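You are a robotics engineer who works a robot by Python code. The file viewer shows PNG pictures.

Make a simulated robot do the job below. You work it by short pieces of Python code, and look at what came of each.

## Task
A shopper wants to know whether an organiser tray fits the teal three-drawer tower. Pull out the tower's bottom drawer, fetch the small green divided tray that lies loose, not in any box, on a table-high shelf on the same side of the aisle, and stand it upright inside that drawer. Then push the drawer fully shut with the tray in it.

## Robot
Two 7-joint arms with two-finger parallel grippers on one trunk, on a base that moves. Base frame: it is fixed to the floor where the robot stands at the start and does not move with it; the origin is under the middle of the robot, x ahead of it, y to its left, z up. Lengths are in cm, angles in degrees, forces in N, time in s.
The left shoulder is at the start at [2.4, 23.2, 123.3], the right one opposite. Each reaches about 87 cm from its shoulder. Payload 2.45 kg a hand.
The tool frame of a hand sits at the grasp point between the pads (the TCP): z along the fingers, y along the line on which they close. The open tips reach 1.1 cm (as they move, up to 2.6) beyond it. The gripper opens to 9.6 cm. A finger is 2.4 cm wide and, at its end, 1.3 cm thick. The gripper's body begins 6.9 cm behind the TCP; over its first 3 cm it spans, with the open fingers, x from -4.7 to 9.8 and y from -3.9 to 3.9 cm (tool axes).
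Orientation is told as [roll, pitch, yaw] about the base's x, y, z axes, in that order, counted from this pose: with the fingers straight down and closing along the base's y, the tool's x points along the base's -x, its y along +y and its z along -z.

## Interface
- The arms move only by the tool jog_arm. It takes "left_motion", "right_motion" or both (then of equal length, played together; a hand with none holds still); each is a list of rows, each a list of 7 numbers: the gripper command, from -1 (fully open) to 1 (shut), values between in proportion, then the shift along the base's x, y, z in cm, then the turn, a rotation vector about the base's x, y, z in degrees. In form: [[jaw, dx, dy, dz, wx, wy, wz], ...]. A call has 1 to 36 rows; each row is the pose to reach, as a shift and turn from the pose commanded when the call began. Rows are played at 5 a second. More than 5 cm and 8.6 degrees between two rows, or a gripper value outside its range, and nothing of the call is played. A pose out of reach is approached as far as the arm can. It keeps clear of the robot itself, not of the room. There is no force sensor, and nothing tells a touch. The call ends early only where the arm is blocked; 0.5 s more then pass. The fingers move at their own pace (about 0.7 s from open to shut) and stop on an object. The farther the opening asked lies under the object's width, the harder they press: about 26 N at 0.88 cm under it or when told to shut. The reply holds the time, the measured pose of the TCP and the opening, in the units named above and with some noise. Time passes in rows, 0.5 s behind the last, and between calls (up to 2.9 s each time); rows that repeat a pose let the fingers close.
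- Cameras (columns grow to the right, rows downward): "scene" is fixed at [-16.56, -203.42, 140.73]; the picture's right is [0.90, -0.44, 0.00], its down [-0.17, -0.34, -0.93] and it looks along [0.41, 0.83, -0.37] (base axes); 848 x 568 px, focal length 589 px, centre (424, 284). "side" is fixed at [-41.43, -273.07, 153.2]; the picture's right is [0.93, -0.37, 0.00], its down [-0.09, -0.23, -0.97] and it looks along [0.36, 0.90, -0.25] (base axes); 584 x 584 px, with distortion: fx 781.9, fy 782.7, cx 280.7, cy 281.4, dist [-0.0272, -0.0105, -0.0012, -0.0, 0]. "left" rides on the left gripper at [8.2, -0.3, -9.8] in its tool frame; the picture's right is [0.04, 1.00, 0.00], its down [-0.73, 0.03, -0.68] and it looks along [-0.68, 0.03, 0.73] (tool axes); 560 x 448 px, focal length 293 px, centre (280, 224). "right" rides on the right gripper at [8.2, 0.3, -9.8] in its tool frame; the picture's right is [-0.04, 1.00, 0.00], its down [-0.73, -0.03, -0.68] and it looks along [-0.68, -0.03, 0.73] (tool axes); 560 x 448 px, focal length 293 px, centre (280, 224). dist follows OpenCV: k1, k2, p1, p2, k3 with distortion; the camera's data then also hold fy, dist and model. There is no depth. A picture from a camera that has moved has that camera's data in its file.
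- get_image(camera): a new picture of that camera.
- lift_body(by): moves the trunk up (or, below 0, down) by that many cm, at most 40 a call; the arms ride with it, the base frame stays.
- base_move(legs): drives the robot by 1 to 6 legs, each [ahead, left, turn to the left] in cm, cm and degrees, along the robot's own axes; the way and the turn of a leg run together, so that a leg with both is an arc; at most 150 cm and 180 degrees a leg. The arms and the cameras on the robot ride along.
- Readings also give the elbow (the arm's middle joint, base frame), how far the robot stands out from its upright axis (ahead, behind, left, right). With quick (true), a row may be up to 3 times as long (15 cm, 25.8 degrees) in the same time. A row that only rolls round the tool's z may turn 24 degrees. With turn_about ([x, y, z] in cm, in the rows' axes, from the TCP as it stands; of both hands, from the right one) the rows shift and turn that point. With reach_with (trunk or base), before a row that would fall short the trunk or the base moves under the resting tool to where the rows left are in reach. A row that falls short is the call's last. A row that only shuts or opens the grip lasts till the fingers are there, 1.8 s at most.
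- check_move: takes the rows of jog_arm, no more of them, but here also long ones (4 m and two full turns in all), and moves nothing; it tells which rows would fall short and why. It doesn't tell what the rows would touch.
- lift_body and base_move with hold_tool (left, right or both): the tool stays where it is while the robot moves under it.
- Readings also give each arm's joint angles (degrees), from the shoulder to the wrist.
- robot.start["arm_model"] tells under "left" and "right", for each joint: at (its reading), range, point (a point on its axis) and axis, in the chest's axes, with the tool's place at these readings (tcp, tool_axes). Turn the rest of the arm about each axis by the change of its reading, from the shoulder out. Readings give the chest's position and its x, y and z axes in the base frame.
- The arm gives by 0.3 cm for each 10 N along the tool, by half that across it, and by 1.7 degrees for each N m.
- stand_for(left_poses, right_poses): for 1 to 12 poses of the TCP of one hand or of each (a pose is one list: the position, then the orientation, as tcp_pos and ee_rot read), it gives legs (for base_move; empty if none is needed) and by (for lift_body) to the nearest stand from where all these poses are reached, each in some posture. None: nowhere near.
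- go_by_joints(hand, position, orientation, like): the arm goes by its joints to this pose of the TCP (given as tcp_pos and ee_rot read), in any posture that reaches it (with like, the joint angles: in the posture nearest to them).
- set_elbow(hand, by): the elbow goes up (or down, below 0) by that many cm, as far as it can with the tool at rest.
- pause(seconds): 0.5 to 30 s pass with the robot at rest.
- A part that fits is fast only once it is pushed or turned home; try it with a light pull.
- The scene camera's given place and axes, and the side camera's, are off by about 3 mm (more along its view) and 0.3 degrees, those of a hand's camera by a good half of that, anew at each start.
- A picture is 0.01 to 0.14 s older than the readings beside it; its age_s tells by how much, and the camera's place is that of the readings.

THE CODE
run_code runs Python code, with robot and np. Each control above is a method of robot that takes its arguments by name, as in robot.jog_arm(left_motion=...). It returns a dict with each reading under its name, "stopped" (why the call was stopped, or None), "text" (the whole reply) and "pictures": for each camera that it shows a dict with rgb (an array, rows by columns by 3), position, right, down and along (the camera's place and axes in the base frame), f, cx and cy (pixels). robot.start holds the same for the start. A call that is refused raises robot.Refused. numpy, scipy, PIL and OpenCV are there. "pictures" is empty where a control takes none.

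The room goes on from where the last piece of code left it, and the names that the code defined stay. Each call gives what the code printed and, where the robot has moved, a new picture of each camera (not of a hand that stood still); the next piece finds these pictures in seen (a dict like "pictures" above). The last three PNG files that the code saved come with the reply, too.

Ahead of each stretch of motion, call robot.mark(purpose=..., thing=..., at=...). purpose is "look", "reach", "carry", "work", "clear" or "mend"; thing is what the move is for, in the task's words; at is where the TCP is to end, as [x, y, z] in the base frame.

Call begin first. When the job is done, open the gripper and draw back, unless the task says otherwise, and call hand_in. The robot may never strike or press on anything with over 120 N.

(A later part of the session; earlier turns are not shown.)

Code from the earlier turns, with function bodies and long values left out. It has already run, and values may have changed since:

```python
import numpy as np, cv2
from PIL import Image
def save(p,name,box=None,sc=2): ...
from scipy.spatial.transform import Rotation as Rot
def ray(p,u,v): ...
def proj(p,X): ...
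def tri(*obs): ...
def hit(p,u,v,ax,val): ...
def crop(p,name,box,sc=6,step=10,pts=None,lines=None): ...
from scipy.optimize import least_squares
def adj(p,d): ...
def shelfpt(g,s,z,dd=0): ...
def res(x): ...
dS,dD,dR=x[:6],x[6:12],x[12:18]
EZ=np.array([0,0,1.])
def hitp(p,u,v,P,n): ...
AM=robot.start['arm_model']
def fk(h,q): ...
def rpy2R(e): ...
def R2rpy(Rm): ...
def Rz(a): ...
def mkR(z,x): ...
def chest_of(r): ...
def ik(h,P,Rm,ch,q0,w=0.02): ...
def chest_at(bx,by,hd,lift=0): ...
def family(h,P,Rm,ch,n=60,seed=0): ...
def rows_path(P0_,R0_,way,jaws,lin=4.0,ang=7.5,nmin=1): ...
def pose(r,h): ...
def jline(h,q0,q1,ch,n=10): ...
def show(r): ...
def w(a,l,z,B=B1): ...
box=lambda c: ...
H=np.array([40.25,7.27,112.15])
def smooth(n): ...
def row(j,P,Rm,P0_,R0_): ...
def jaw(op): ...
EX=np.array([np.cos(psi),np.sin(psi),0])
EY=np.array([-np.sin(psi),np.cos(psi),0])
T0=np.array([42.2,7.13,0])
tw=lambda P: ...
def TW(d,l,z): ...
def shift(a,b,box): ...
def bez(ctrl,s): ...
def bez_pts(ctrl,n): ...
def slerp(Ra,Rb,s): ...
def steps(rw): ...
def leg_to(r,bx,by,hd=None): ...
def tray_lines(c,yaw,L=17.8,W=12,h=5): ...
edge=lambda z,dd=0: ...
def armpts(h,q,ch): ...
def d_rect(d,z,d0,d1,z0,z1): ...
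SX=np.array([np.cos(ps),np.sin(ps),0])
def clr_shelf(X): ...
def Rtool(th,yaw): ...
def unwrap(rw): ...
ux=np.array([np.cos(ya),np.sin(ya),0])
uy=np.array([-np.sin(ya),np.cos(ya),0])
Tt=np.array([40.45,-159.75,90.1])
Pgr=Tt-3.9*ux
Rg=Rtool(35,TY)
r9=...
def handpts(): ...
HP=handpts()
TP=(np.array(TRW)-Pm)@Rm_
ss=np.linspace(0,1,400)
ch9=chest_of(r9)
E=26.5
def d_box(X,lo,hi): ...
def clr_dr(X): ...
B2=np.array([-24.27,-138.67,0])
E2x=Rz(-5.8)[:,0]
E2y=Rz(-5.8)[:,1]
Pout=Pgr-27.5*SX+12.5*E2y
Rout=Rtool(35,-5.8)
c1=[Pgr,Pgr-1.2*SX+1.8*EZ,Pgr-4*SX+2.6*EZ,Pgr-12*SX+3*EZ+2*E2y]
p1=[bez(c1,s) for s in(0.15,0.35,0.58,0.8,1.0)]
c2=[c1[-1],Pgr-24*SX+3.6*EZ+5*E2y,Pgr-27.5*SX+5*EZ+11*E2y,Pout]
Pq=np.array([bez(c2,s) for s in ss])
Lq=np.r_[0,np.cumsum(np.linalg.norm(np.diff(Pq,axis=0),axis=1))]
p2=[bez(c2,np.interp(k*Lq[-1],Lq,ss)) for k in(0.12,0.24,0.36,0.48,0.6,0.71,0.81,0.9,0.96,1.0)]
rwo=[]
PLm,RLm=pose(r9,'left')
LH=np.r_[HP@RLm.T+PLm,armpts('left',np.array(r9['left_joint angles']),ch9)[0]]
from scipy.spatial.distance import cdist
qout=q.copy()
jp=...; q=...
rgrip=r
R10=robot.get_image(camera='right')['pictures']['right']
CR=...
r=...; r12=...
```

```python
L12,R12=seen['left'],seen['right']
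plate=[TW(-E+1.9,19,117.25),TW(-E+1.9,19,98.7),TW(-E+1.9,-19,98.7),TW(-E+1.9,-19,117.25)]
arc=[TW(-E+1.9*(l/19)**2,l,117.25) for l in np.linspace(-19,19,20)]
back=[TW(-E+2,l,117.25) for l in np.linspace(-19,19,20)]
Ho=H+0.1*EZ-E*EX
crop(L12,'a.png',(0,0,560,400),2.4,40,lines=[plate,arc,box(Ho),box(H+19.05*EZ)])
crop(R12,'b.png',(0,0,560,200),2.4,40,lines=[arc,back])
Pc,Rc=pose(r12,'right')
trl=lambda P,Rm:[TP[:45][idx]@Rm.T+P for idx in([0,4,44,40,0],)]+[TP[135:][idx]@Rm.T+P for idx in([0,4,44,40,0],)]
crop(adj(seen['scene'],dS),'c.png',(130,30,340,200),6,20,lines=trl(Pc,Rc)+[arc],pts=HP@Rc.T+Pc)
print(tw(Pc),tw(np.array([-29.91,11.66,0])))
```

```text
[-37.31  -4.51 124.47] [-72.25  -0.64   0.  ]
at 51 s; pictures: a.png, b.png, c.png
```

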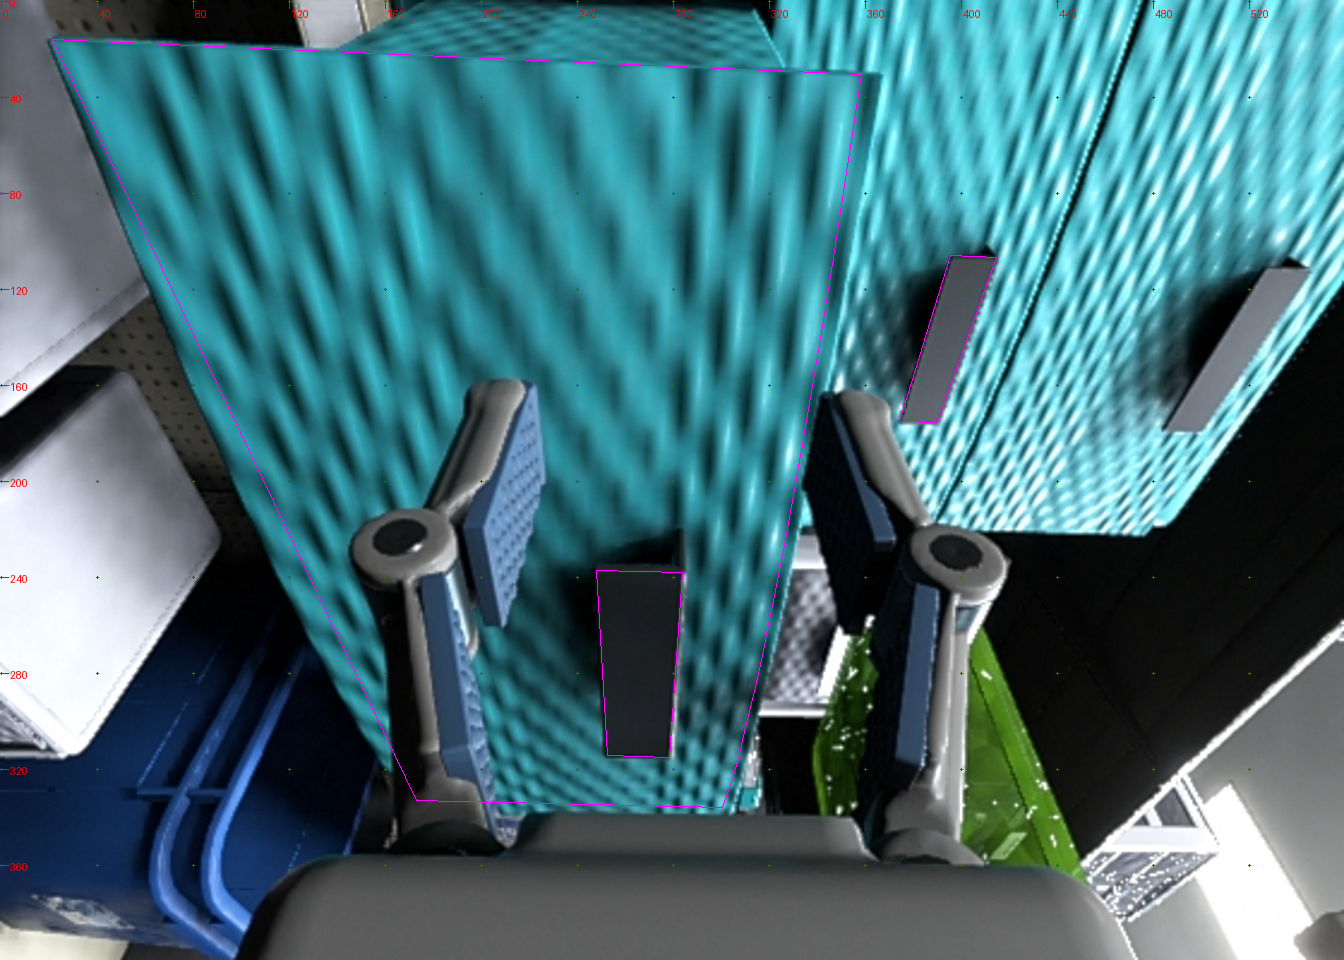

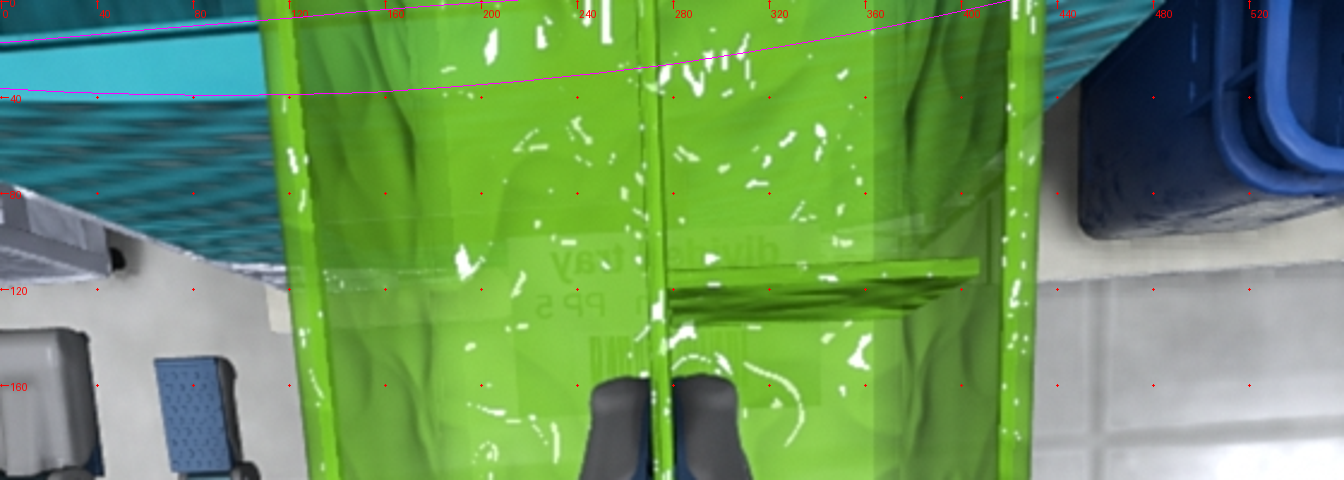

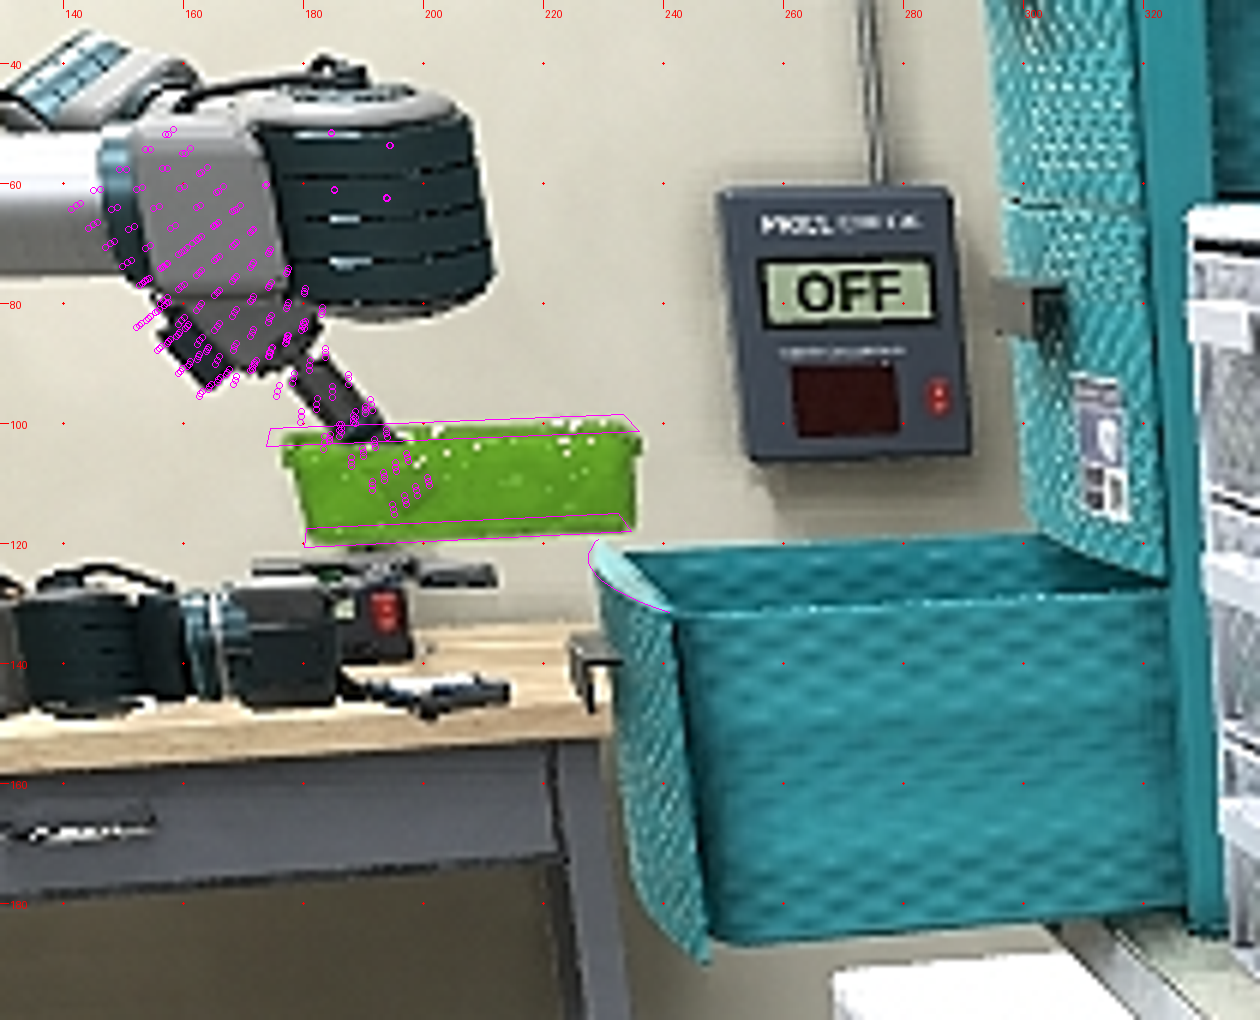

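```python
def clr_dr(X):
    Y=np.stack([(X-T0)@EX,(X-T0)@EY,X[:,2]],1)
    fr=min(d_box(Y,[-E,-19,98.6],[-E+2.0,19,117.6]).min(),d_box(Y,[-E-2,-6,110.6],[-E,6,113.8]).min())
    sd=min(d_box(Y,[-E,16.1,98.6],[12,19,117]).min(),d_box(Y,[-E,-19,98.6],[12,-16.1,117]).min())
    tf=min(d_box(Y,[0,-19,117.2],[40,19,158]).min(),d_box(Y,[-2,-6,129.5],[0,6,132.9]).min(),d_box(Y,[-2,-6,148],[0,6,152]).min())
    return round(float(fr),1),round(float(sd),1),round(float(tf),1)
ch12=chest_of(r12);q12=np.array(r12['right_joint angles'])
# tray in tool frame, true rounded outline incl. densely sampled rim and base
def rr(ha,hb,rad,n=5):
    P=[]
    for sx,sy,a0 in[(1,1,0),(-1,1,90),(-1,-1,180),(1,-1,270)]:
        for a in np.radians(np.linspace(a0,a0+90,n)):P.append([sx*(ha-rad)+rad*np.cos(a),sy*(hb-rad)+rad*np.sin(a)])
    P=np.array(P);Q=[]
    for a,b in zip(P,np.roll(P,-1,0)):
        m=max(1,int(np.linalg.norm(b-a)/1.0));Q+=[a+(b-a)*k/m for k in range(m)]
    return Q
Pm,Rm_=pose(rgrip,'right')
TRW=[Tt+a*ux+b*uy+(z-Tt[2])*EZ for z,ha,hb in[(90.7,9.1,6.1),(89.7,9.1,6.1),(88.6,8.6,5.6),(87.5,8.5,5.5),(86.5,8.4,5.4),(85.5,8.3,5.3)] for a,b in rr(ha,hb,1.7)]
TP=(np.array(TRW)-Pm)@Rm_
def evalpath(W,verbose=False):
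    q=q12.copy();out=[]
    for d,l,z,th,yw in W:
        P=TW(d,l,z);Rm=Rtool(th,-4.1+yw);q,e,_=ik('right',P,Rm,ch12,q);A,jp=armpts('right',q,ch12)
        tr=TP@Rm.T+P;c=(clr_dr(A),clr_dr(HP@Rm.T+P),clr_dr(tr));out.append(np.min(c))
        if verbose:print(np.round([d,l,z,th,yw],1),q.round(0),'arm',c[0],'hand',c[1],'tray',c[2],'low',tr[:,2].min().round(1),'elb',tw(jp[3]).round(0))
    return out
for yw in(0,12,25):
  for df in(-5.5,):
    W=[(-32,-4,125,35,0),(-25,-3,125,33,yw*.5),(-18,-2,125,28,yw),(-16,-2,123,25,yw),(-15.5,-2,119,22,yw),(-15,-2,115,22,yw),(-13,-2,111.5,24,yw),(-10,-2,108,28,yw),(-7.5,-2,105.5,32,yw),(df,-2,103.5,35,yw)]
    print('yaw',yw);evalpath(W,True)
```

```text
yaw 0
[-32  -4 125  35   0] [  90.   21.  -83.  129. -120.  104.  100.] arm (21.0, 21.5, 33.9) hand (6.6, 11.7, 28.0) tray (3.2, 7.9, 17.2) low 120.8 elb [-38. -35. 138.]
[-25.  -3. 125.  33.   0.] [  90.   20.  -83.  114. -120.   97.   88.] arm (19.9, 20.4, 29.4) hand (4.6, 11.5, 20.7) tray (3.2, 8.6, 10.6) low 120.4 elb [-38. -35. 138.]
[-18  -2 125  28   0] [  90.   16.  -82.   95. -116.   92.   75.] arm (18.9, 19.5, 20.8) hand (8.1, 12.4, 12.9) tray (4.1, 9.3, 4.8) low 119.4 elb [-37. -32. 139.]
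[-16  -2 123  25   0] [  89.   14.  -82.   89. -115.   90.   71.] arm (17.4, 18.0, 18.3) hand (8.8, 11.7, 9.7) tray (4.1, 8.9, 2.9) low 116.8 elb [-37. -31. 138.]
[-15.5  -2.  119.   22.    0. ] [  85.   14.  -84.   85. -116.   87.   69.] arm (14.8, 15.4, 16.3) hand (6.8, 10.1, 7.2) tray (3.9, 8.1, 2.5) low 112.2 elb [-37. -30. 136.]
[-15  -2 115  22   0] [  82.   13.  -86.   84. -118.   84.   69.] arm (11.7, 12.9, 15.2) hand (3.4, 9.6, 6.7) tray (4.4, 8.1, 4.5) low 108.2 elb [-37. -30. 134.]
[-13.   -2.  111.5  24.    0. ] [  79.   12.  -88.   79. -122.   78.   68.] arm (7.9, 10.5, 13.9) hand (3.3, 9.6, 6.3) tray (6.5, 8.1, 7.0) low 105.1 elb [-37. -29. 132.]
[-10  -2 108  28   0] [  77.    9.  -90.   72. -127.   71.   66.] arm (4.3, 7.5, 12.5) hand (4.9, 9.6, 5.2) tray (9.5, 8.1, 9.3) low 102.4 elb [-38. -28. 130.]
[ -7.5  -2.  105.5  32.    0. ] [  75.    7.  -92.   65. -132.   65.   66.] arm (2.7, 5.2, 12.3) hand (5.0, 9.6, 3.8) tray (11.9, 8.1, 11.0) low 100.7 elb [-38. -27. 129.]
[ -5.5  -2.  103.5  35.    0. ] [  73.    4.  -93.   58. -135.   60.   66.] arm (1.6, 3.6, 11.8) hand (6.3, 9.6, 2.6) tray (13.9, 8.1, 12.6) low 99.3 elb [-38. -25. 128.]
yaw 12
[-32  -4 125  35   0] [  90.   21.  -83.  129. -120.  104.  100.] arm (21.0, 21.5, 33.9) hand (6.6, 11.7, 28.0) tray (3.2, 7.9, 17.2) low 120.8 elb [-38. -35. 138.]
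[-25.  -3. 125.  33.   6.] [  90.   22.  -82.  116. -120.   93.   82.] arm (20.2, 20.7, 29.3) hand (4.6, 11.6, 20.5) tray (3.2, 8.6, 10.2) low 120.4 elb [-38. -36. 138.]
[-18  -2 125  28  12] [  90.   19.  -81.   97. -114.   86.   63.] arm (19.2, 19.8, 20.7) hand (7.6, 12.5, 12.6) tray (3.9, 9.3, 4.2) low 119.4 elb [-38. -34. 138.]
[-16  -2 123  25  12] [  88.   17.  -82.   90. -113.   85.   59.] arm (17.7, 18.2, 18.1) hand (8.3, 11.7, 9.4) tray (3.5, 8.6, 2.3) low 116.8 elb [-38. -33. 137.]
[-15.5  -2.  119.   22.   12. ] [  85.   16.  -83.   87. -113.   83.   57.] arm (15.1, 15.7, 16.1) hand (6.5, 9.8, 6.9) tray (3.2, 8.0, 1.9) low 112.2 elb [-37. -32. 136.]
[-15  -2 115  22  12] [  82.   16.  -85.   85. -116.   79.   57.] arm (11.9, 13.3, 15.1) hand (3.2, 9.1, 6.4) tray (3.7, 7.5, 4.3) low 108.2 elb [-38. -32. 134.]
[-13.   -2.  111.5  24.   12. ] [  79.   14.  -87.   80. -120.   74.   55.] arm (8.1, 10.3, 13.7) hand (3.1, 8.8, 6.0) tray (5.7, 7.5, 6.9) low 105.1 elb [-38. -31. 132.]
[-10  -2 108  28  12] [  76.   12.  -89.   73. -125.   67.   53.] arm (4.4, 7.0, 12.3) hand (4.7, 8.6, 4.9) tray (8.6, 7.5, 9.2) low 102.4 elb [-38. -30. 130.]
[ -7.5  -2.  105.5  32.   12. ] [  74.   10.  -90.   67. -129.   60.   53.] arm (2.8, 4.6, 12.0) hand (5.3, 8.3, 3.4) tray (11.1, 7.5, 11.0) low 100.7 elb [-38. -28. 128.]
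[ -5.5  -2.  103.5  35.   12. ] [  72.    8.  -91.   61. -132.   54.   52.] arm (1.5, 2.7, 11.6) hand (6.5, 8.2, 2.2) tray (13.1, 7.5, 12.6) low 99.3 elb [-38. -27. 127.]
yaw 25
[-32  -4 125  35   0] [  90.   21.  -83.  129. -120.  104.  100.] arm (21.0, 21.5, 33.9) hand (6.6, 11.7, 28.0) tray (3.2, 7.9, 17.2) low 120.8 elb [-38. -35. 138.]
[-25.   -3.  125.   33.   12.5] [  89.   24.  -82.  117. -119.   90.   76.] arm (20.6, 21.1, 29.1) hand (4.6, 11.7, 20.4) tray (3.2, 8.4, 10.0) low 120.4 elb [-39. -37. 138.]
[-18  -2 125  28  25] [  89.   22.  -80.   98. -111.   81.   49.] arm (19.4, 20.0, 19.9) hand (7.1, 12.7, 12.4) tray (3.8, 9.0, 4.1) low 119.4 elb [-38. -35. 138.]
[-16  -2 123  25  25] [  87.   19.  -81.   91. -110.   81.   44.] arm (17.9, 18.4, 17.5) hand (7.8, 11.5, 9.3) tray (3.1, 8.2, 2.1) low 116.8 elb [-38. -34. 137.]
[-15.5  -2.  119.   22.   25. ] [  85.   18.  -83.   87. -110.   79.   42.] arm (15.4, 16.0, 15.6) hand (5.7, 9.6, 7.0) tray (2.7, 7.6, 1.7) low 112.2 elb [-38. -33. 135.]
[-15  -2 115  22  25] [  81.   18.  -85.   85. -113.   76.   42.] arm (12.1, 13.2, 14.6) hand (3.3, 8.9, 6.4) tray (3.0, 7.1, 4.2) low 108.2 elb [-38. -33. 133.]
[-13.   -2.  111.5  24.   25. ] [  78.   16.  -86.   81. -116.   70.   40.] arm (8.3, 10.0, 13.1) hand (3.2, 8.1, 6.0) tray (4.9, 7.1, 6.7) low 105.1 elb [-38. -32. 131.]
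[-10  -2 108  28  25] [  75.   15.  -87.   74. -120.   62.   37.] arm (4.8, 6.6, 11.7) hand (4.9, 7.0, 4.8) tray (7.9, 7.1, 9.1) low 102.4 elb [-38. -31. 130.]
[ -7.5  -2.  105.5  32.   25. ] [  73.   13.  -88.   67. -123.   55.   35.] arm (3.3, 4.0, 11.2) hand (5.8, 6.6, 3.3) tray (10.4, 7.1, 11.0) low 100.7 elb [-38. -30. 128.]
[ -5.5  -2.  103.5  35.   25. ] [  71.   11.  -88.   61. -124.   49.   33.] arm (1.4, 2.0, 10.6) hand (7.1, 6.4, 2.0) tray (12.4, 7.0, 12.6) low 99.3 elb [-39. -29. 127.]
at 51 s; pictures: none, as the robot has not moved
```

```python
def ik_el(h,P,Rm,ch,q0,ez):
    c,C=ch;Pc=C.T@(np.array(P)-c);Rc=C.T@Rm;rg=np.array(AM[h]['range'])
    def f(q):
        p,R_,pts,_=fk(h,q)
        return np.r_[p-Pc,np.degrees(Rot.from_matrix(R_@Rc.T).as_rotvec())*0.5,0.3*((C@pts[3]+c)[2]-ez)]
    return least_squares(f,q0,bounds=(rg[:,0],rg[:,1])).x
q12s=q12.copy()
W=[(-32,-3.5,125,35,0),(-25,-2,125,33,0),(-18,-1,125,28,0),(-16,0,123,25,0),(-15.5,0,119,22,0),(-15,0,115,22,0),(-13,0,111.5,24,0),(-10,0,108,28,0),(-7.5,0,105.5,32,0),(-5.7,0,103.5,35,0)]
for by in(0,8,14):
    q12=ik_el('right',Pc,Rc,ch12,q12s,138.1+by);print('by',by,q12.round(0));evalpath(W[1::2],True)
q12=q12s
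```

```text
by 0 [  89.   19.  -82.  137. -117.  111.  111.]
[-25  -2 125  33   0] [  90.   19.  -83.  113. -120.   97.   89.] arm (19.6, 20.1, 29.4) hand (4.6, 12.4, 20.7) tray (3.2, 9.6, 10.6) low 120.4 elb [-38. -34. 139.]
[-16   0 123  25   0] [  89.   11.  -82.   86. -116.   90.   71.] arm (17.2, 17.8, 18.3) hand (8.8, 13.6, 9.7) tray (4.1, 10.7, 2.9) low 116.8 elb [-37. -29. 138.]
[-15   0 115  22   0] [  82.   10.  -86.   81. -119.   84.   70.] arm (11.7, 12.6, 15.2) hand (3.4, 11.6, 6.7) tray (4.4, 9.9, 4.5) low 108.2 elb [-37. -28. 134.]
[-10   0 108  28   0] [  77.    6.  -90.   69. -127.   71.   67.] arm (4.3, 7.8, 12.5) hand (4.9, 11.6, 5.2) tray (9.5, 9.9, 9.3) low 102.4 elb [-37. -26. 130.]
[ -5.7   0.  103.5  35.    0. ] [  73.    1.  -93.   56. -135.   60.   66.] arm (1.6, 4.1, 12.0) hand (6.1, 11.6, 2.8) tray (13.7, 9.9, 12.6) low 99.3 elb [-38. -23. 128.]
by 8 [ 104.   19.  -94.  137. -111.   97.  117.]
[-25  -2 125  33   0] [ 102.   19.  -96.  113. -113.   86.   94.] arm (22.6, 24.7, 29.4) hand (4.6, 12.4, 20.7) tray (3.2, 9.6, 10.6) low 120.4 elb [-39. -34. 145.]
[-16   0 123  25   0] [  98.   11.  -94.   86. -106.   81.   75.] arm (19.2, 21.4, 18.4) hand (8.8, 13.6, 9.7) tray (4.1, 10.7, 2.9) low 116.8 elb [-37. -29. 142.]
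[-15   0 115  22   0] [  91.   10.  -98.   81. -109.   75.   73.] arm (11.7, 15.8, 15.3) hand (3.4, 11.6, 6.7) tray (4.4, 9.9, 4.5) low 108.2 elb [-37. -28. 138.]
[-10   0 108  28   0] [  84.    5. -102.   69. -118.   65.   72.] arm (4.3, 9.8, 12.6) hand (4.9, 11.6, 5.2) tray (9.5, 9.9, 9.3) low 102.4 elb [-37. -26. 134.]
[ -5.7   0.  103.5  35.    0. ] [  79.    0. -106.   56. -126.   55.   71.] arm (2.3, 5.9, 12.0) hand (6.1, 11.6, 2.8) tray (13.7, 9.9, 12.6) low 99.3 elb [-37. -23. 131.]
by 14 [ 116.   18. -103.  137. -108.   86.  121.]
[-25  -2 125  33   0] [ 112.   17. -105.  113. -107.   76.   98.] arm (22.5, 26.3, 29.4) hand (4.6, 12.4, 20.7) tray (3.2, 9.6, 10.6) low 120.4 elb [-40. -33. 150.]
[-16   0 123  25   0] [ 105.   10. -104.   86.  -99.   73.   77.] arm (19.1, 23.7, 18.5) hand (8.8, 13.6, 9.7) tray (4.1, 10.7, 2.9) low 116.8 elb [-38. -29. 146.]
[-15   0 115  22   0] [  97.    8. -107.   81. -102.   69.   75.] arm (11.7, 17.4, 15.3) hand (3.4, 11.6, 6.7) tray (4.4, 9.9, 4.5) low 108.2 elb [-37. -28. 142.]
[-10   0 108  28   0] [  90.    4. -112.   69. -111.   59.   74.] arm (4.3, 11.2, 12.7) hand (4.9, 11.6, 5.2) tray (9.5, 9.9, 9.3) low 102.4 elb [-37. -25. 137.]
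[ -5.7   0.  103.5  35.    0. ] [  83.   -1. -115.   56. -118.   50.   75.] arm (2.4, 7.2, 12.0) hand (6.1, 11.6, 2.8) tray (13.7, 9.9, 12.6) low 99.3 elb [-37. -22. 133.]
at 51 s; pictures: none, as the robot has not moved
```

```python
from scipy.interpolate import PchipInterpolator
robot.mark(purpose='carry',thing='the small green divided tray',at=list(map(float,TW(-5.6,0,103.4))))
r=robot.set_elbow(hand='right',by=9);print(r['stopped'],r['right_elbow'],r['right_joint angles'],r['right_tcp_pos'],r['right_ee_rot']);r13=r
Pa,Ra_=pose(r13,'right');Pc=(Pa+Pc)/2;Rc=slerp(Ra_,Rc,.5);t0=tw(Pc)
ch12=chest_of(r13);q12=np.array(r13['right_joint angles'])
WP=np.array([(t0[0],t0[1],t0[2],35,-1.7),(-31,-3.2,125,34,-1),(-24.5,-1.8,125.2,32,-.3),(-18.8,-.7,124.8,28,0),(-16.4,-.1,122.6,25,0),(-15.6,0,119,22.5,0),(-14.9,0,115,22.5,0),(-12.9,0,111.5,24.5,0),(-10,0,108.2,28.5,0),(-7.4,0,105.7,32.5,0),(-5.9,0,104.2,34.8,0),(-5.6,0,103.35,35,0)])
sL=np.r_[0,np.cumsum(np.linalg.norm(np.diff(WP[:,:3],axis=0),axis=1))];sp=PchipInterpolator(sL,WP)
print(sL.round(1))
sA=[1,3,6,9.3,12.6,15.8,18.6,21.1,23.4,25.6,27.8,29.9,31.8,33.3,sL[7]]
WA=[sp(s) for s in sA];c=evalpath(WA,True)
mk=lambda Wl,C,j=1:[row(j,TW(*w_[:3]),Rtool(w_[3],-4.1+w_[4]),*C) for w_ in Wl]
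rw=mk(WA,(Pc,Rc));t=robot.check_move(right_motion=rw)['text'];print(steps(rw),t,min(c))
if t.startswith('every') and min(c)>2:
    r=robot.jog_arm(right_motion=rw);show(r);r14=r
    CR=(TW(*WA[-1][:3]),Rtool(WA[-1][3],-4.1))
    print('aim',CR[0],R2rpy(CR[1]))
```

```text
None [1.01, -23.58, 146.08] [104.8, 19.3, -93.8, 137.9, -110.6, 97.2, 117.8] [4.65, 5.5, 124.45] [0.3, 35.0, 174.3]
[ 0.   6.5 13.1 18.9 22.2 25.9 30.  34.  38.4 42.  44.2 45.1]
[-36.4  -4.2 124.6  34.9  -1.6] [ 104.   20.  -94.  136. -112.   96.  115.] arm (26.4, 26.9, 35.5) hand (9.2, 13.2, 32.1) tray (2.8, 7.2, 21.5) low 120.4 elb [-39. -34. 146.]
[-34.4  -3.9 124.8  34.6  -1.4] [ 104.   21.  -95.  132. -112.   94.  111.] arm (26.1, 26.6, 35.1) hand (7.8, 12.6, 30.2) tray (2.9, 7.6, 19.5) low 120.5 elb [-39. -34. 146.]
[-31.5  -3.3 125.   34.1  -1. ] [ 104.   21.  -95.  127. -112.   91.  106.] arm (25.7, 26.2, 34.1) hand (6.3, 12.1, 27.3) tray (3.1, 8.3, 16.6) low 120.6 elb [-39. -34. 146.]
[-28.2  -2.6 125.1  33.3  -0.7] [ 103.   20.  -95.  120. -112.   89.  100.] arm (24.4, 25.6, 32.6) hand (4.9, 12.0, 24.0) tray (3.2, 9.0, 13.5) low 120.6 elb [-39. -34. 145.]
[-25.   -1.9 125.2  32.2  -0.3] [ 103.   19.  -95.  113. -112.   86.   94.] arm (22.8, 24.9, 29.1) hand (4.8, 12.6, 20.6) tray (3.4, 9.6, 10.5) low 120.5 elb [-39. -33. 145.]
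[-2.180e+01 -1.300e+00  1.251e+02  3.040e+01 -1.000e-01] [ 102.   17.  -95.  105. -110.   84.   87.] arm (21.5, 24.2, 25.4) hand (5.5, 13.1, 17.0) tray (3.5, 10.1, 7.9) low 120.0 elb [-38. -32. 145.]
[-19.1  -0.8 124.8  28.3  -0. ] [ 101.   15.  -95.   97. -108.   82.   82.] arm (20.8, 23.5, 22.1) hand (7.1, 13.5, 13.9) tray (3.6, 10.4, 5.9) low 119.3 elb [-38. -31. 144.]
[-17.   -0.2 123.6  26.    0. ] [  99.   13.  -95.   90. -107.   81.   77.] arm (19.6, 22.2, 19.7) hand (8.2, 13.6, 11.0) tray (3.6, 10.7, 3.9) low 117.5 elb [-37. -30. 143.]
[-1.610e+01 -1.000e-01  1.216e+02  2.400e+01  0.000e+00] [  97.   12.  -95.   86. -106.   80.   75.] arm (17.9, 20.6, 18.2) hand (8.0, 12.9, 8.9) tray (3.5, 10.3, 3.0) low 115.2 elb [-37. -29. 142.]
[-15.7  -0.  119.3  22.5   0. ] [  95.   11.  -96.   84. -106.   78.   74.] arm (16.0, 19.0, 16.7) hand (7.0, 12.1, 7.5) tray (3.8, 9.9, 2.6) low 112.6 elb [-37. -29. 141.]
[-15.3   0.  117.1  22.5   0. ] [  93.   11.  -97.   83. -108.   77.   74.] arm (13.8, 17.5, 15.9) hand (5.0, 11.7, 7.1) tray (4.1, 9.9, 2.9) low 110.4 elb [-37. -29. 140.]
[-14.9   0.  115.1  22.5   0. ] [  91.   10.  -98.   82. -109.   75.   74.] arm (11.7, 15.9, 15.4) hand (3.5, 11.6, 6.7) tray (4.5, 9.9, 4.3) low 108.4 elb [-37. -28. 138.]
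[-14.2   0.  113.4  23.1   0. ] [  90.   10.  -99.   80. -111.   73.   73.] arm (9.9, 14.5, 14.8) hand (3.2, 11.6, 6.4) tray (5.3, 9.9, 5.6) low 106.8 elb [-37. -28. 137.]
[-13.3   0.  112.1  24.    0. ] [  89.    9. -100.   78. -112.   71.   73.] arm (8.5, 13.4, 14.2) hand (3.3, 11.6, 6.2) tray (6.2, 9.9, 6.4) low 105.7 elb [-37. -27. 137.]
[-12.9   0.  111.5  24.5   0. ] [  88.    9. -101.   77. -113.   70.   73.] arm (7.8, 12.9, 14.0) hand (3.3, 11.6, 6.3) tray (6.6, 9.9, 6.9) low 105.2 elb [-37. -27. 136.]
(15, np.float64(3.3), np.float64(2.26)) every row is in reach 2.6
clock: 56.1
left_tcp_pos: [9.14, 23.7, 113.04]
left_ee_rot: [90.0, 0.1, -95.7]
left_opening: 5.57
left_joint angles: [3.6, 45.0, -61.4, 137.1, -64.6, -71.8, -7.1]
left_elbow: [-19.95, 56.2, 112.22]
right_tcp_pos: [29.38, 8.0, 111.52]
right_ee_rot: [0.0, 24.3, 175.8]
right_opening: 0.34
right_joint angles: [87.8, 9.2, -100.2, 78.3, -114.0, 70.8, 73.8]
right_elbow: [3.54, -17.88, 136.69]
right joints allow a turn about the tool's z of: [130.0, -250.0]
trunk travel left (down, up): [-54.8, 1.9]
robot x, y, heading: [-29.92, 11.66, -6.1]
stands out: [64.5, 30.8, 53.4, 32.6]
chest position: [-29.37, 11.71, 138.43]
chest axes: [[0.9944, -0.1054, -0.0032], [0.1054, 0.9944, -0.0015], [0.0033, 0.0012, 1.0]]
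aim [ 29.3330139    8.05231703 111.5       ] [  0.   24.5 175.9]
at 56 s; pictures: scene, right, side
```

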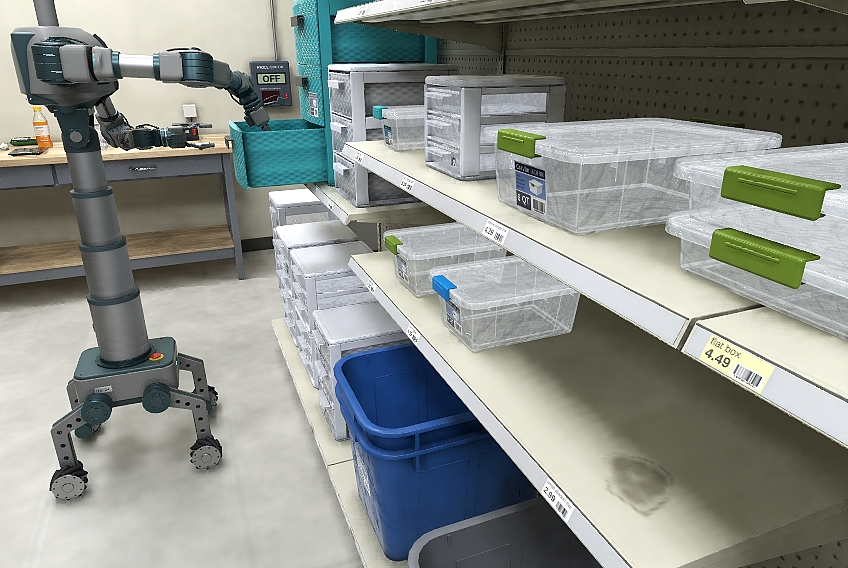

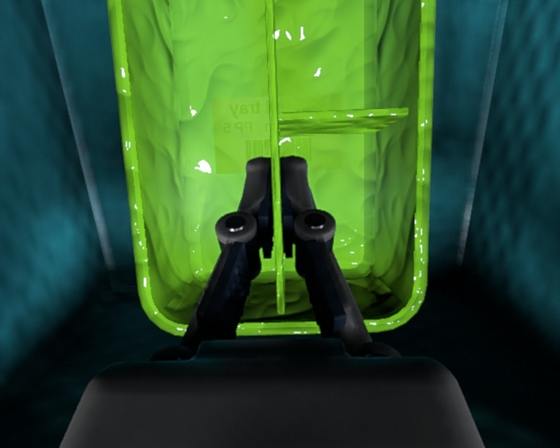

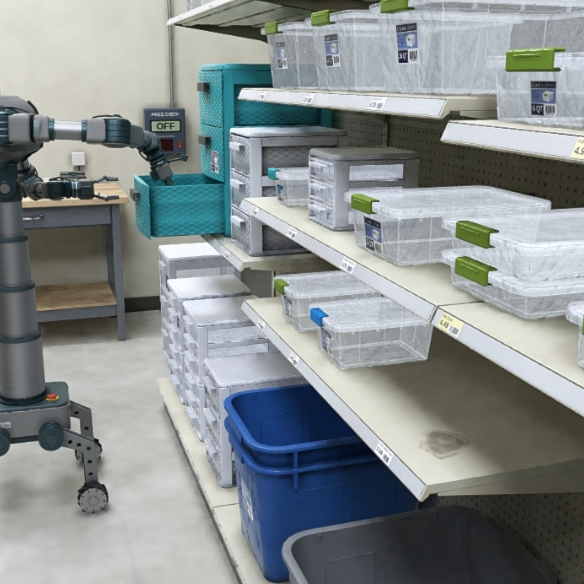

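```python
R14=seen['right'];ch12=chest_of(r14);q12=np.array(r14['right_joint angles'])
WB=[sp(s) for s in[35.2,37.2,39.4,41.4,43,44.1,44.7,sL[-1]]];c=evalpath(WB,True)
rw=mk(WB,CR);t=robot.check_move(right_motion=rw)['text'];print(steps(rw),t,min(c))
if t.startswith('every') and min(c)>2:
    r=robot.jog_arm(right_motion=rw);show(r);r15=r
    CR=(TW(*WB[-1][:3]),Rtool(WB[-1][3],-4.1));print('aim',CR[0],R2rpy(CR[1]))
    R15=robot.get_image(camera='right')['pictures']['right']
    S15=robot.get_image(camera='scene')['pictures']['scene']
    crop(S15,'a.png',(190,50,340,200),6,20)
    a=np.array(R14['rgb']).astype(float);b=np.array(R15['rgb']).astype(float)
    Image.fromarray(np.dstack([a[...,1],b[...,1],b[...,1]]).astype(np.uint8)).resize((1120,896)).save('b.png')
```

```text
[-12.2   0.  110.6  25.4   0. ] [  86.    8. -101.   75. -115.   69.   73.] arm (6.8, 12.1, 13.6) hand (3.4, 11.6, 6.4) tray (7.3, 9.9, 7.5) low 104.4 elb [-37. -27. 136.]
[-10.8   0.  109.1  27.3   0. ] [  85.    7. -102.   72. -118.   66.   72.] arm (5.2, 10.8, 13.0) hand (4.2, 11.6, 5.9) tray (8.6, 9.9, 8.4) low 103.3 elb [-37. -26. 135.]
[ -9.3   0.  107.5  29.5   0. ] [  83.    5. -103.   68. -120.   63.   72.] arm (3.8, 9.4, 12.6) hand (4.9, 11.6, 4.9) tray (10.1, 9.9, 9.4) low 102.2 elb [-37. -25. 134.]
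[ -7.9   0.  106.1  31.8   0. ] [  82.    4. -104.   63. -123.   60.   72.] arm (3.1, 8.2, 12.4) hand (4.9, 11.6, 4.1) tray (11.6, 9.9, 10.4) low 101.3 elb [-37. -24. 133.]
[ -6.6   0.  105.   33.7   0. ] [  80.    2. -105.   60. -125.   57.   72.] arm (2.7, 7.2, 12.5) hand (5.4, 11.6, 3.4) tray (12.8, 9.9, 11.2) low 100.6 elb [-37. -24. 132.]
[ -5.9   0.  104.2  34.8   0. ] [  79.    1. -105.   57. -126.   55.   72.] arm (2.5, 6.5, 12.1) hand (5.9, 11.6, 2.9) tray (13.5, 9.9, 11.9) low 100.0 elb [-37. -23. 131.]
[ -5.7   0.  103.7  35.    0. ] [  79.    1. -105.   56. -126.   54.   71.] arm (2.5, 6.1, 11.9) hand (6.1, 11.6, 2.8) tray (13.7, 9.9, 12.4) low 99.5 elb [-37. -23. 131.]
[ -5.6   0.  103.3  35.    0. ] [  78.    0. -105.   55. -126.   54.   71.] arm (2.3, 5.9, 11.8) hand (6.2, 11.6, 2.7) tray (13.8, 9.9, 12.7) low 99.1 elb [-37. -22. 131.]
(8, np.float64(2.2), np.float64(2.27)) every row is in reach 2.3
clock: 58.2
left_tcp_pos: [9.14, 23.7, 113.03]
left_ee_rot: [89.8, 0.1, -95.6]
left_opening: 5.57
left_joint angles: [3.6, 44.9, -61.5, 137.1, -64.6, -71.9, -7.2]
left_elbow: [-19.95, 56.2, 112.22]
right_tcp_pos: [36.51, 7.43, 103.45]
right_ee_rot: [0.2, 35.0, 176.2]
right_opening: 0.34
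right_joint angles: [78.7, 1.6, -104.9, 57.4, -127.0, 55.1, 72.0]
right_elbow: [3.31, -13.31, 130.91]
right joints allow a turn about the tool's z of: [120.0, -250.0]
trunk travel left (down, up): [-54.8, 1.9]
robot x, y, heading: [-29.91, 11.66, -6.1]
stands out: [69.1, 30.8, 53.4, 29.3]
chest position: [-29.35, 11.74, 138.43]
chest axes: [[0.9944, -0.1054, -0.0032], [0.1054, 0.9944, -0.0017], [0.0034, 0.0013, 1.0]]
aim [ 36.61433162   7.53038569 103.35      ] [  0.   35.  175.9]
at 58 s; pictures: scene, right, side, a.png, b.png
```

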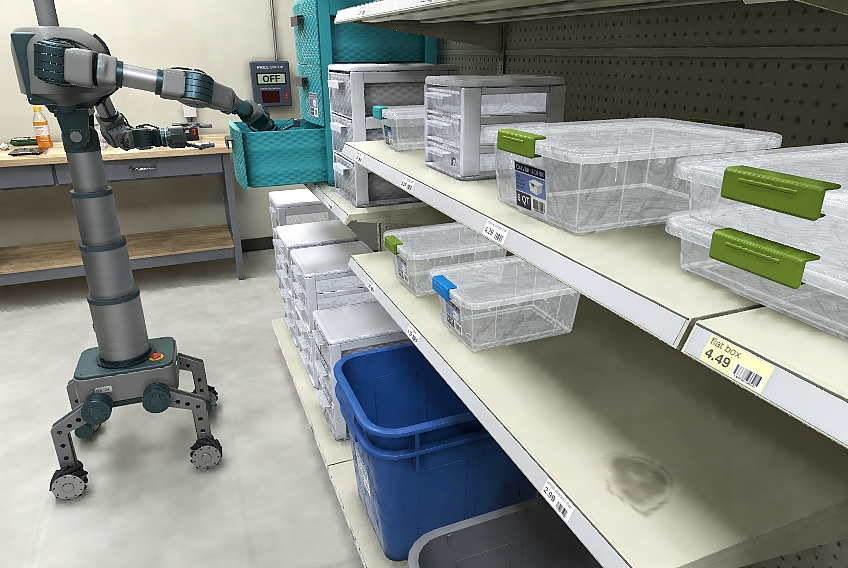

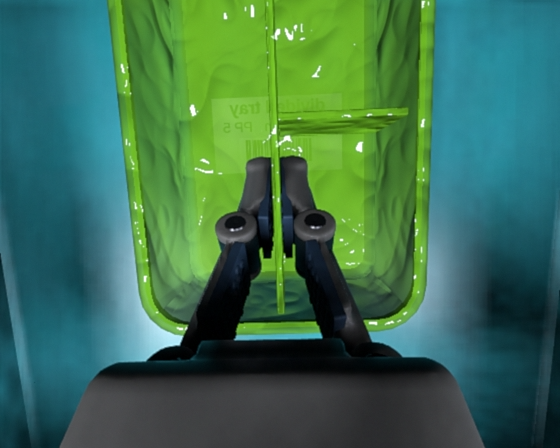

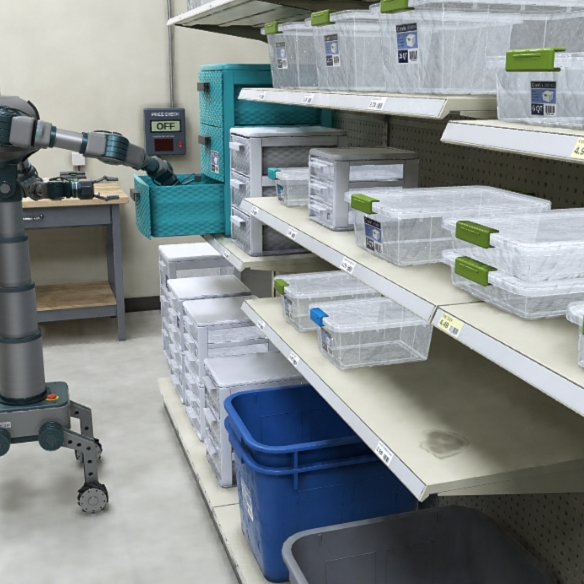

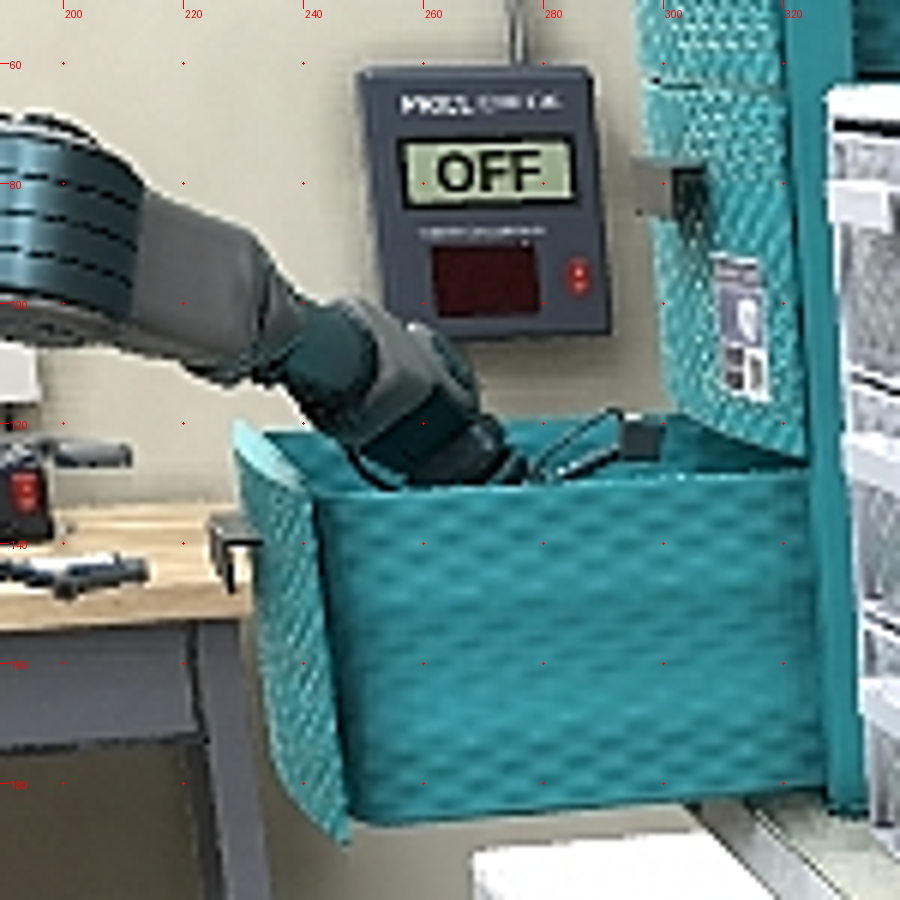

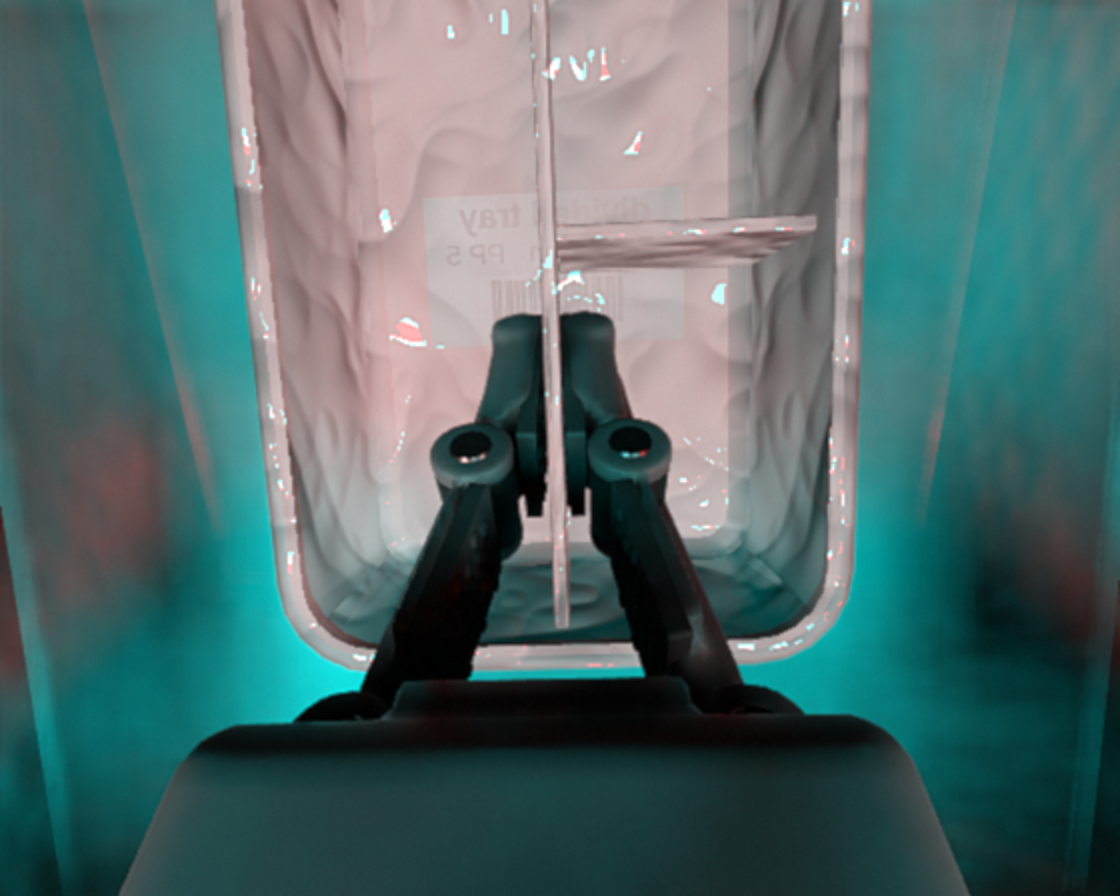

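```python
def boost(p,name,box,sc):
    q_=dict(p);q_['rgb']=(255*(p['rgb']/255.)**0.55).astype(np.uint8);crop(q_,name,box,sc,20)
boost(R14,'a.png',(0,0,560,448),2.5);boost(R15,'b.png',(0,0,560,448),2.5)
def lz(p,uvs):
    out=[]
    for u,v in uvs:
        o,d=ray(p,u,v);out.append((((o-T0)@EY),o[2],(d@EY)/d[2]))
    return np.mean(out,0),np.std(out,0)[2]
def inter(a,b):
    (l1,z1,m1),(l2,z2,m2)=a[0],b[0];z=(l2-l1+m1*z1-m2*z2)/(m1-m2);return round(l1+m1*(z-z1),2),round(z,2),a[1].round(3),b[1].round(3)
print(inter(lz(R14,[(43,0),(108,262)]),lz(R15,[(0,255),(33,447)])))
print(inter(lz(R14,[(507,0),(462,262)]),lz(R15,[(559,268),(540,447)])))
Pq_,Rq_=pose(r15,'right');print((TP@Rq_.T+Pq_)[:,2].min())
```

```text
(np.float64(16.14), np.float64(99.92), np.float64(0.001), np.float64(0.004))
(np.float64(-16.25), np.float64(98.94), np.float64(0.0), np.float64(0.002))
99.25332102086975
at 58 s; pictures: a.png, b.png
```

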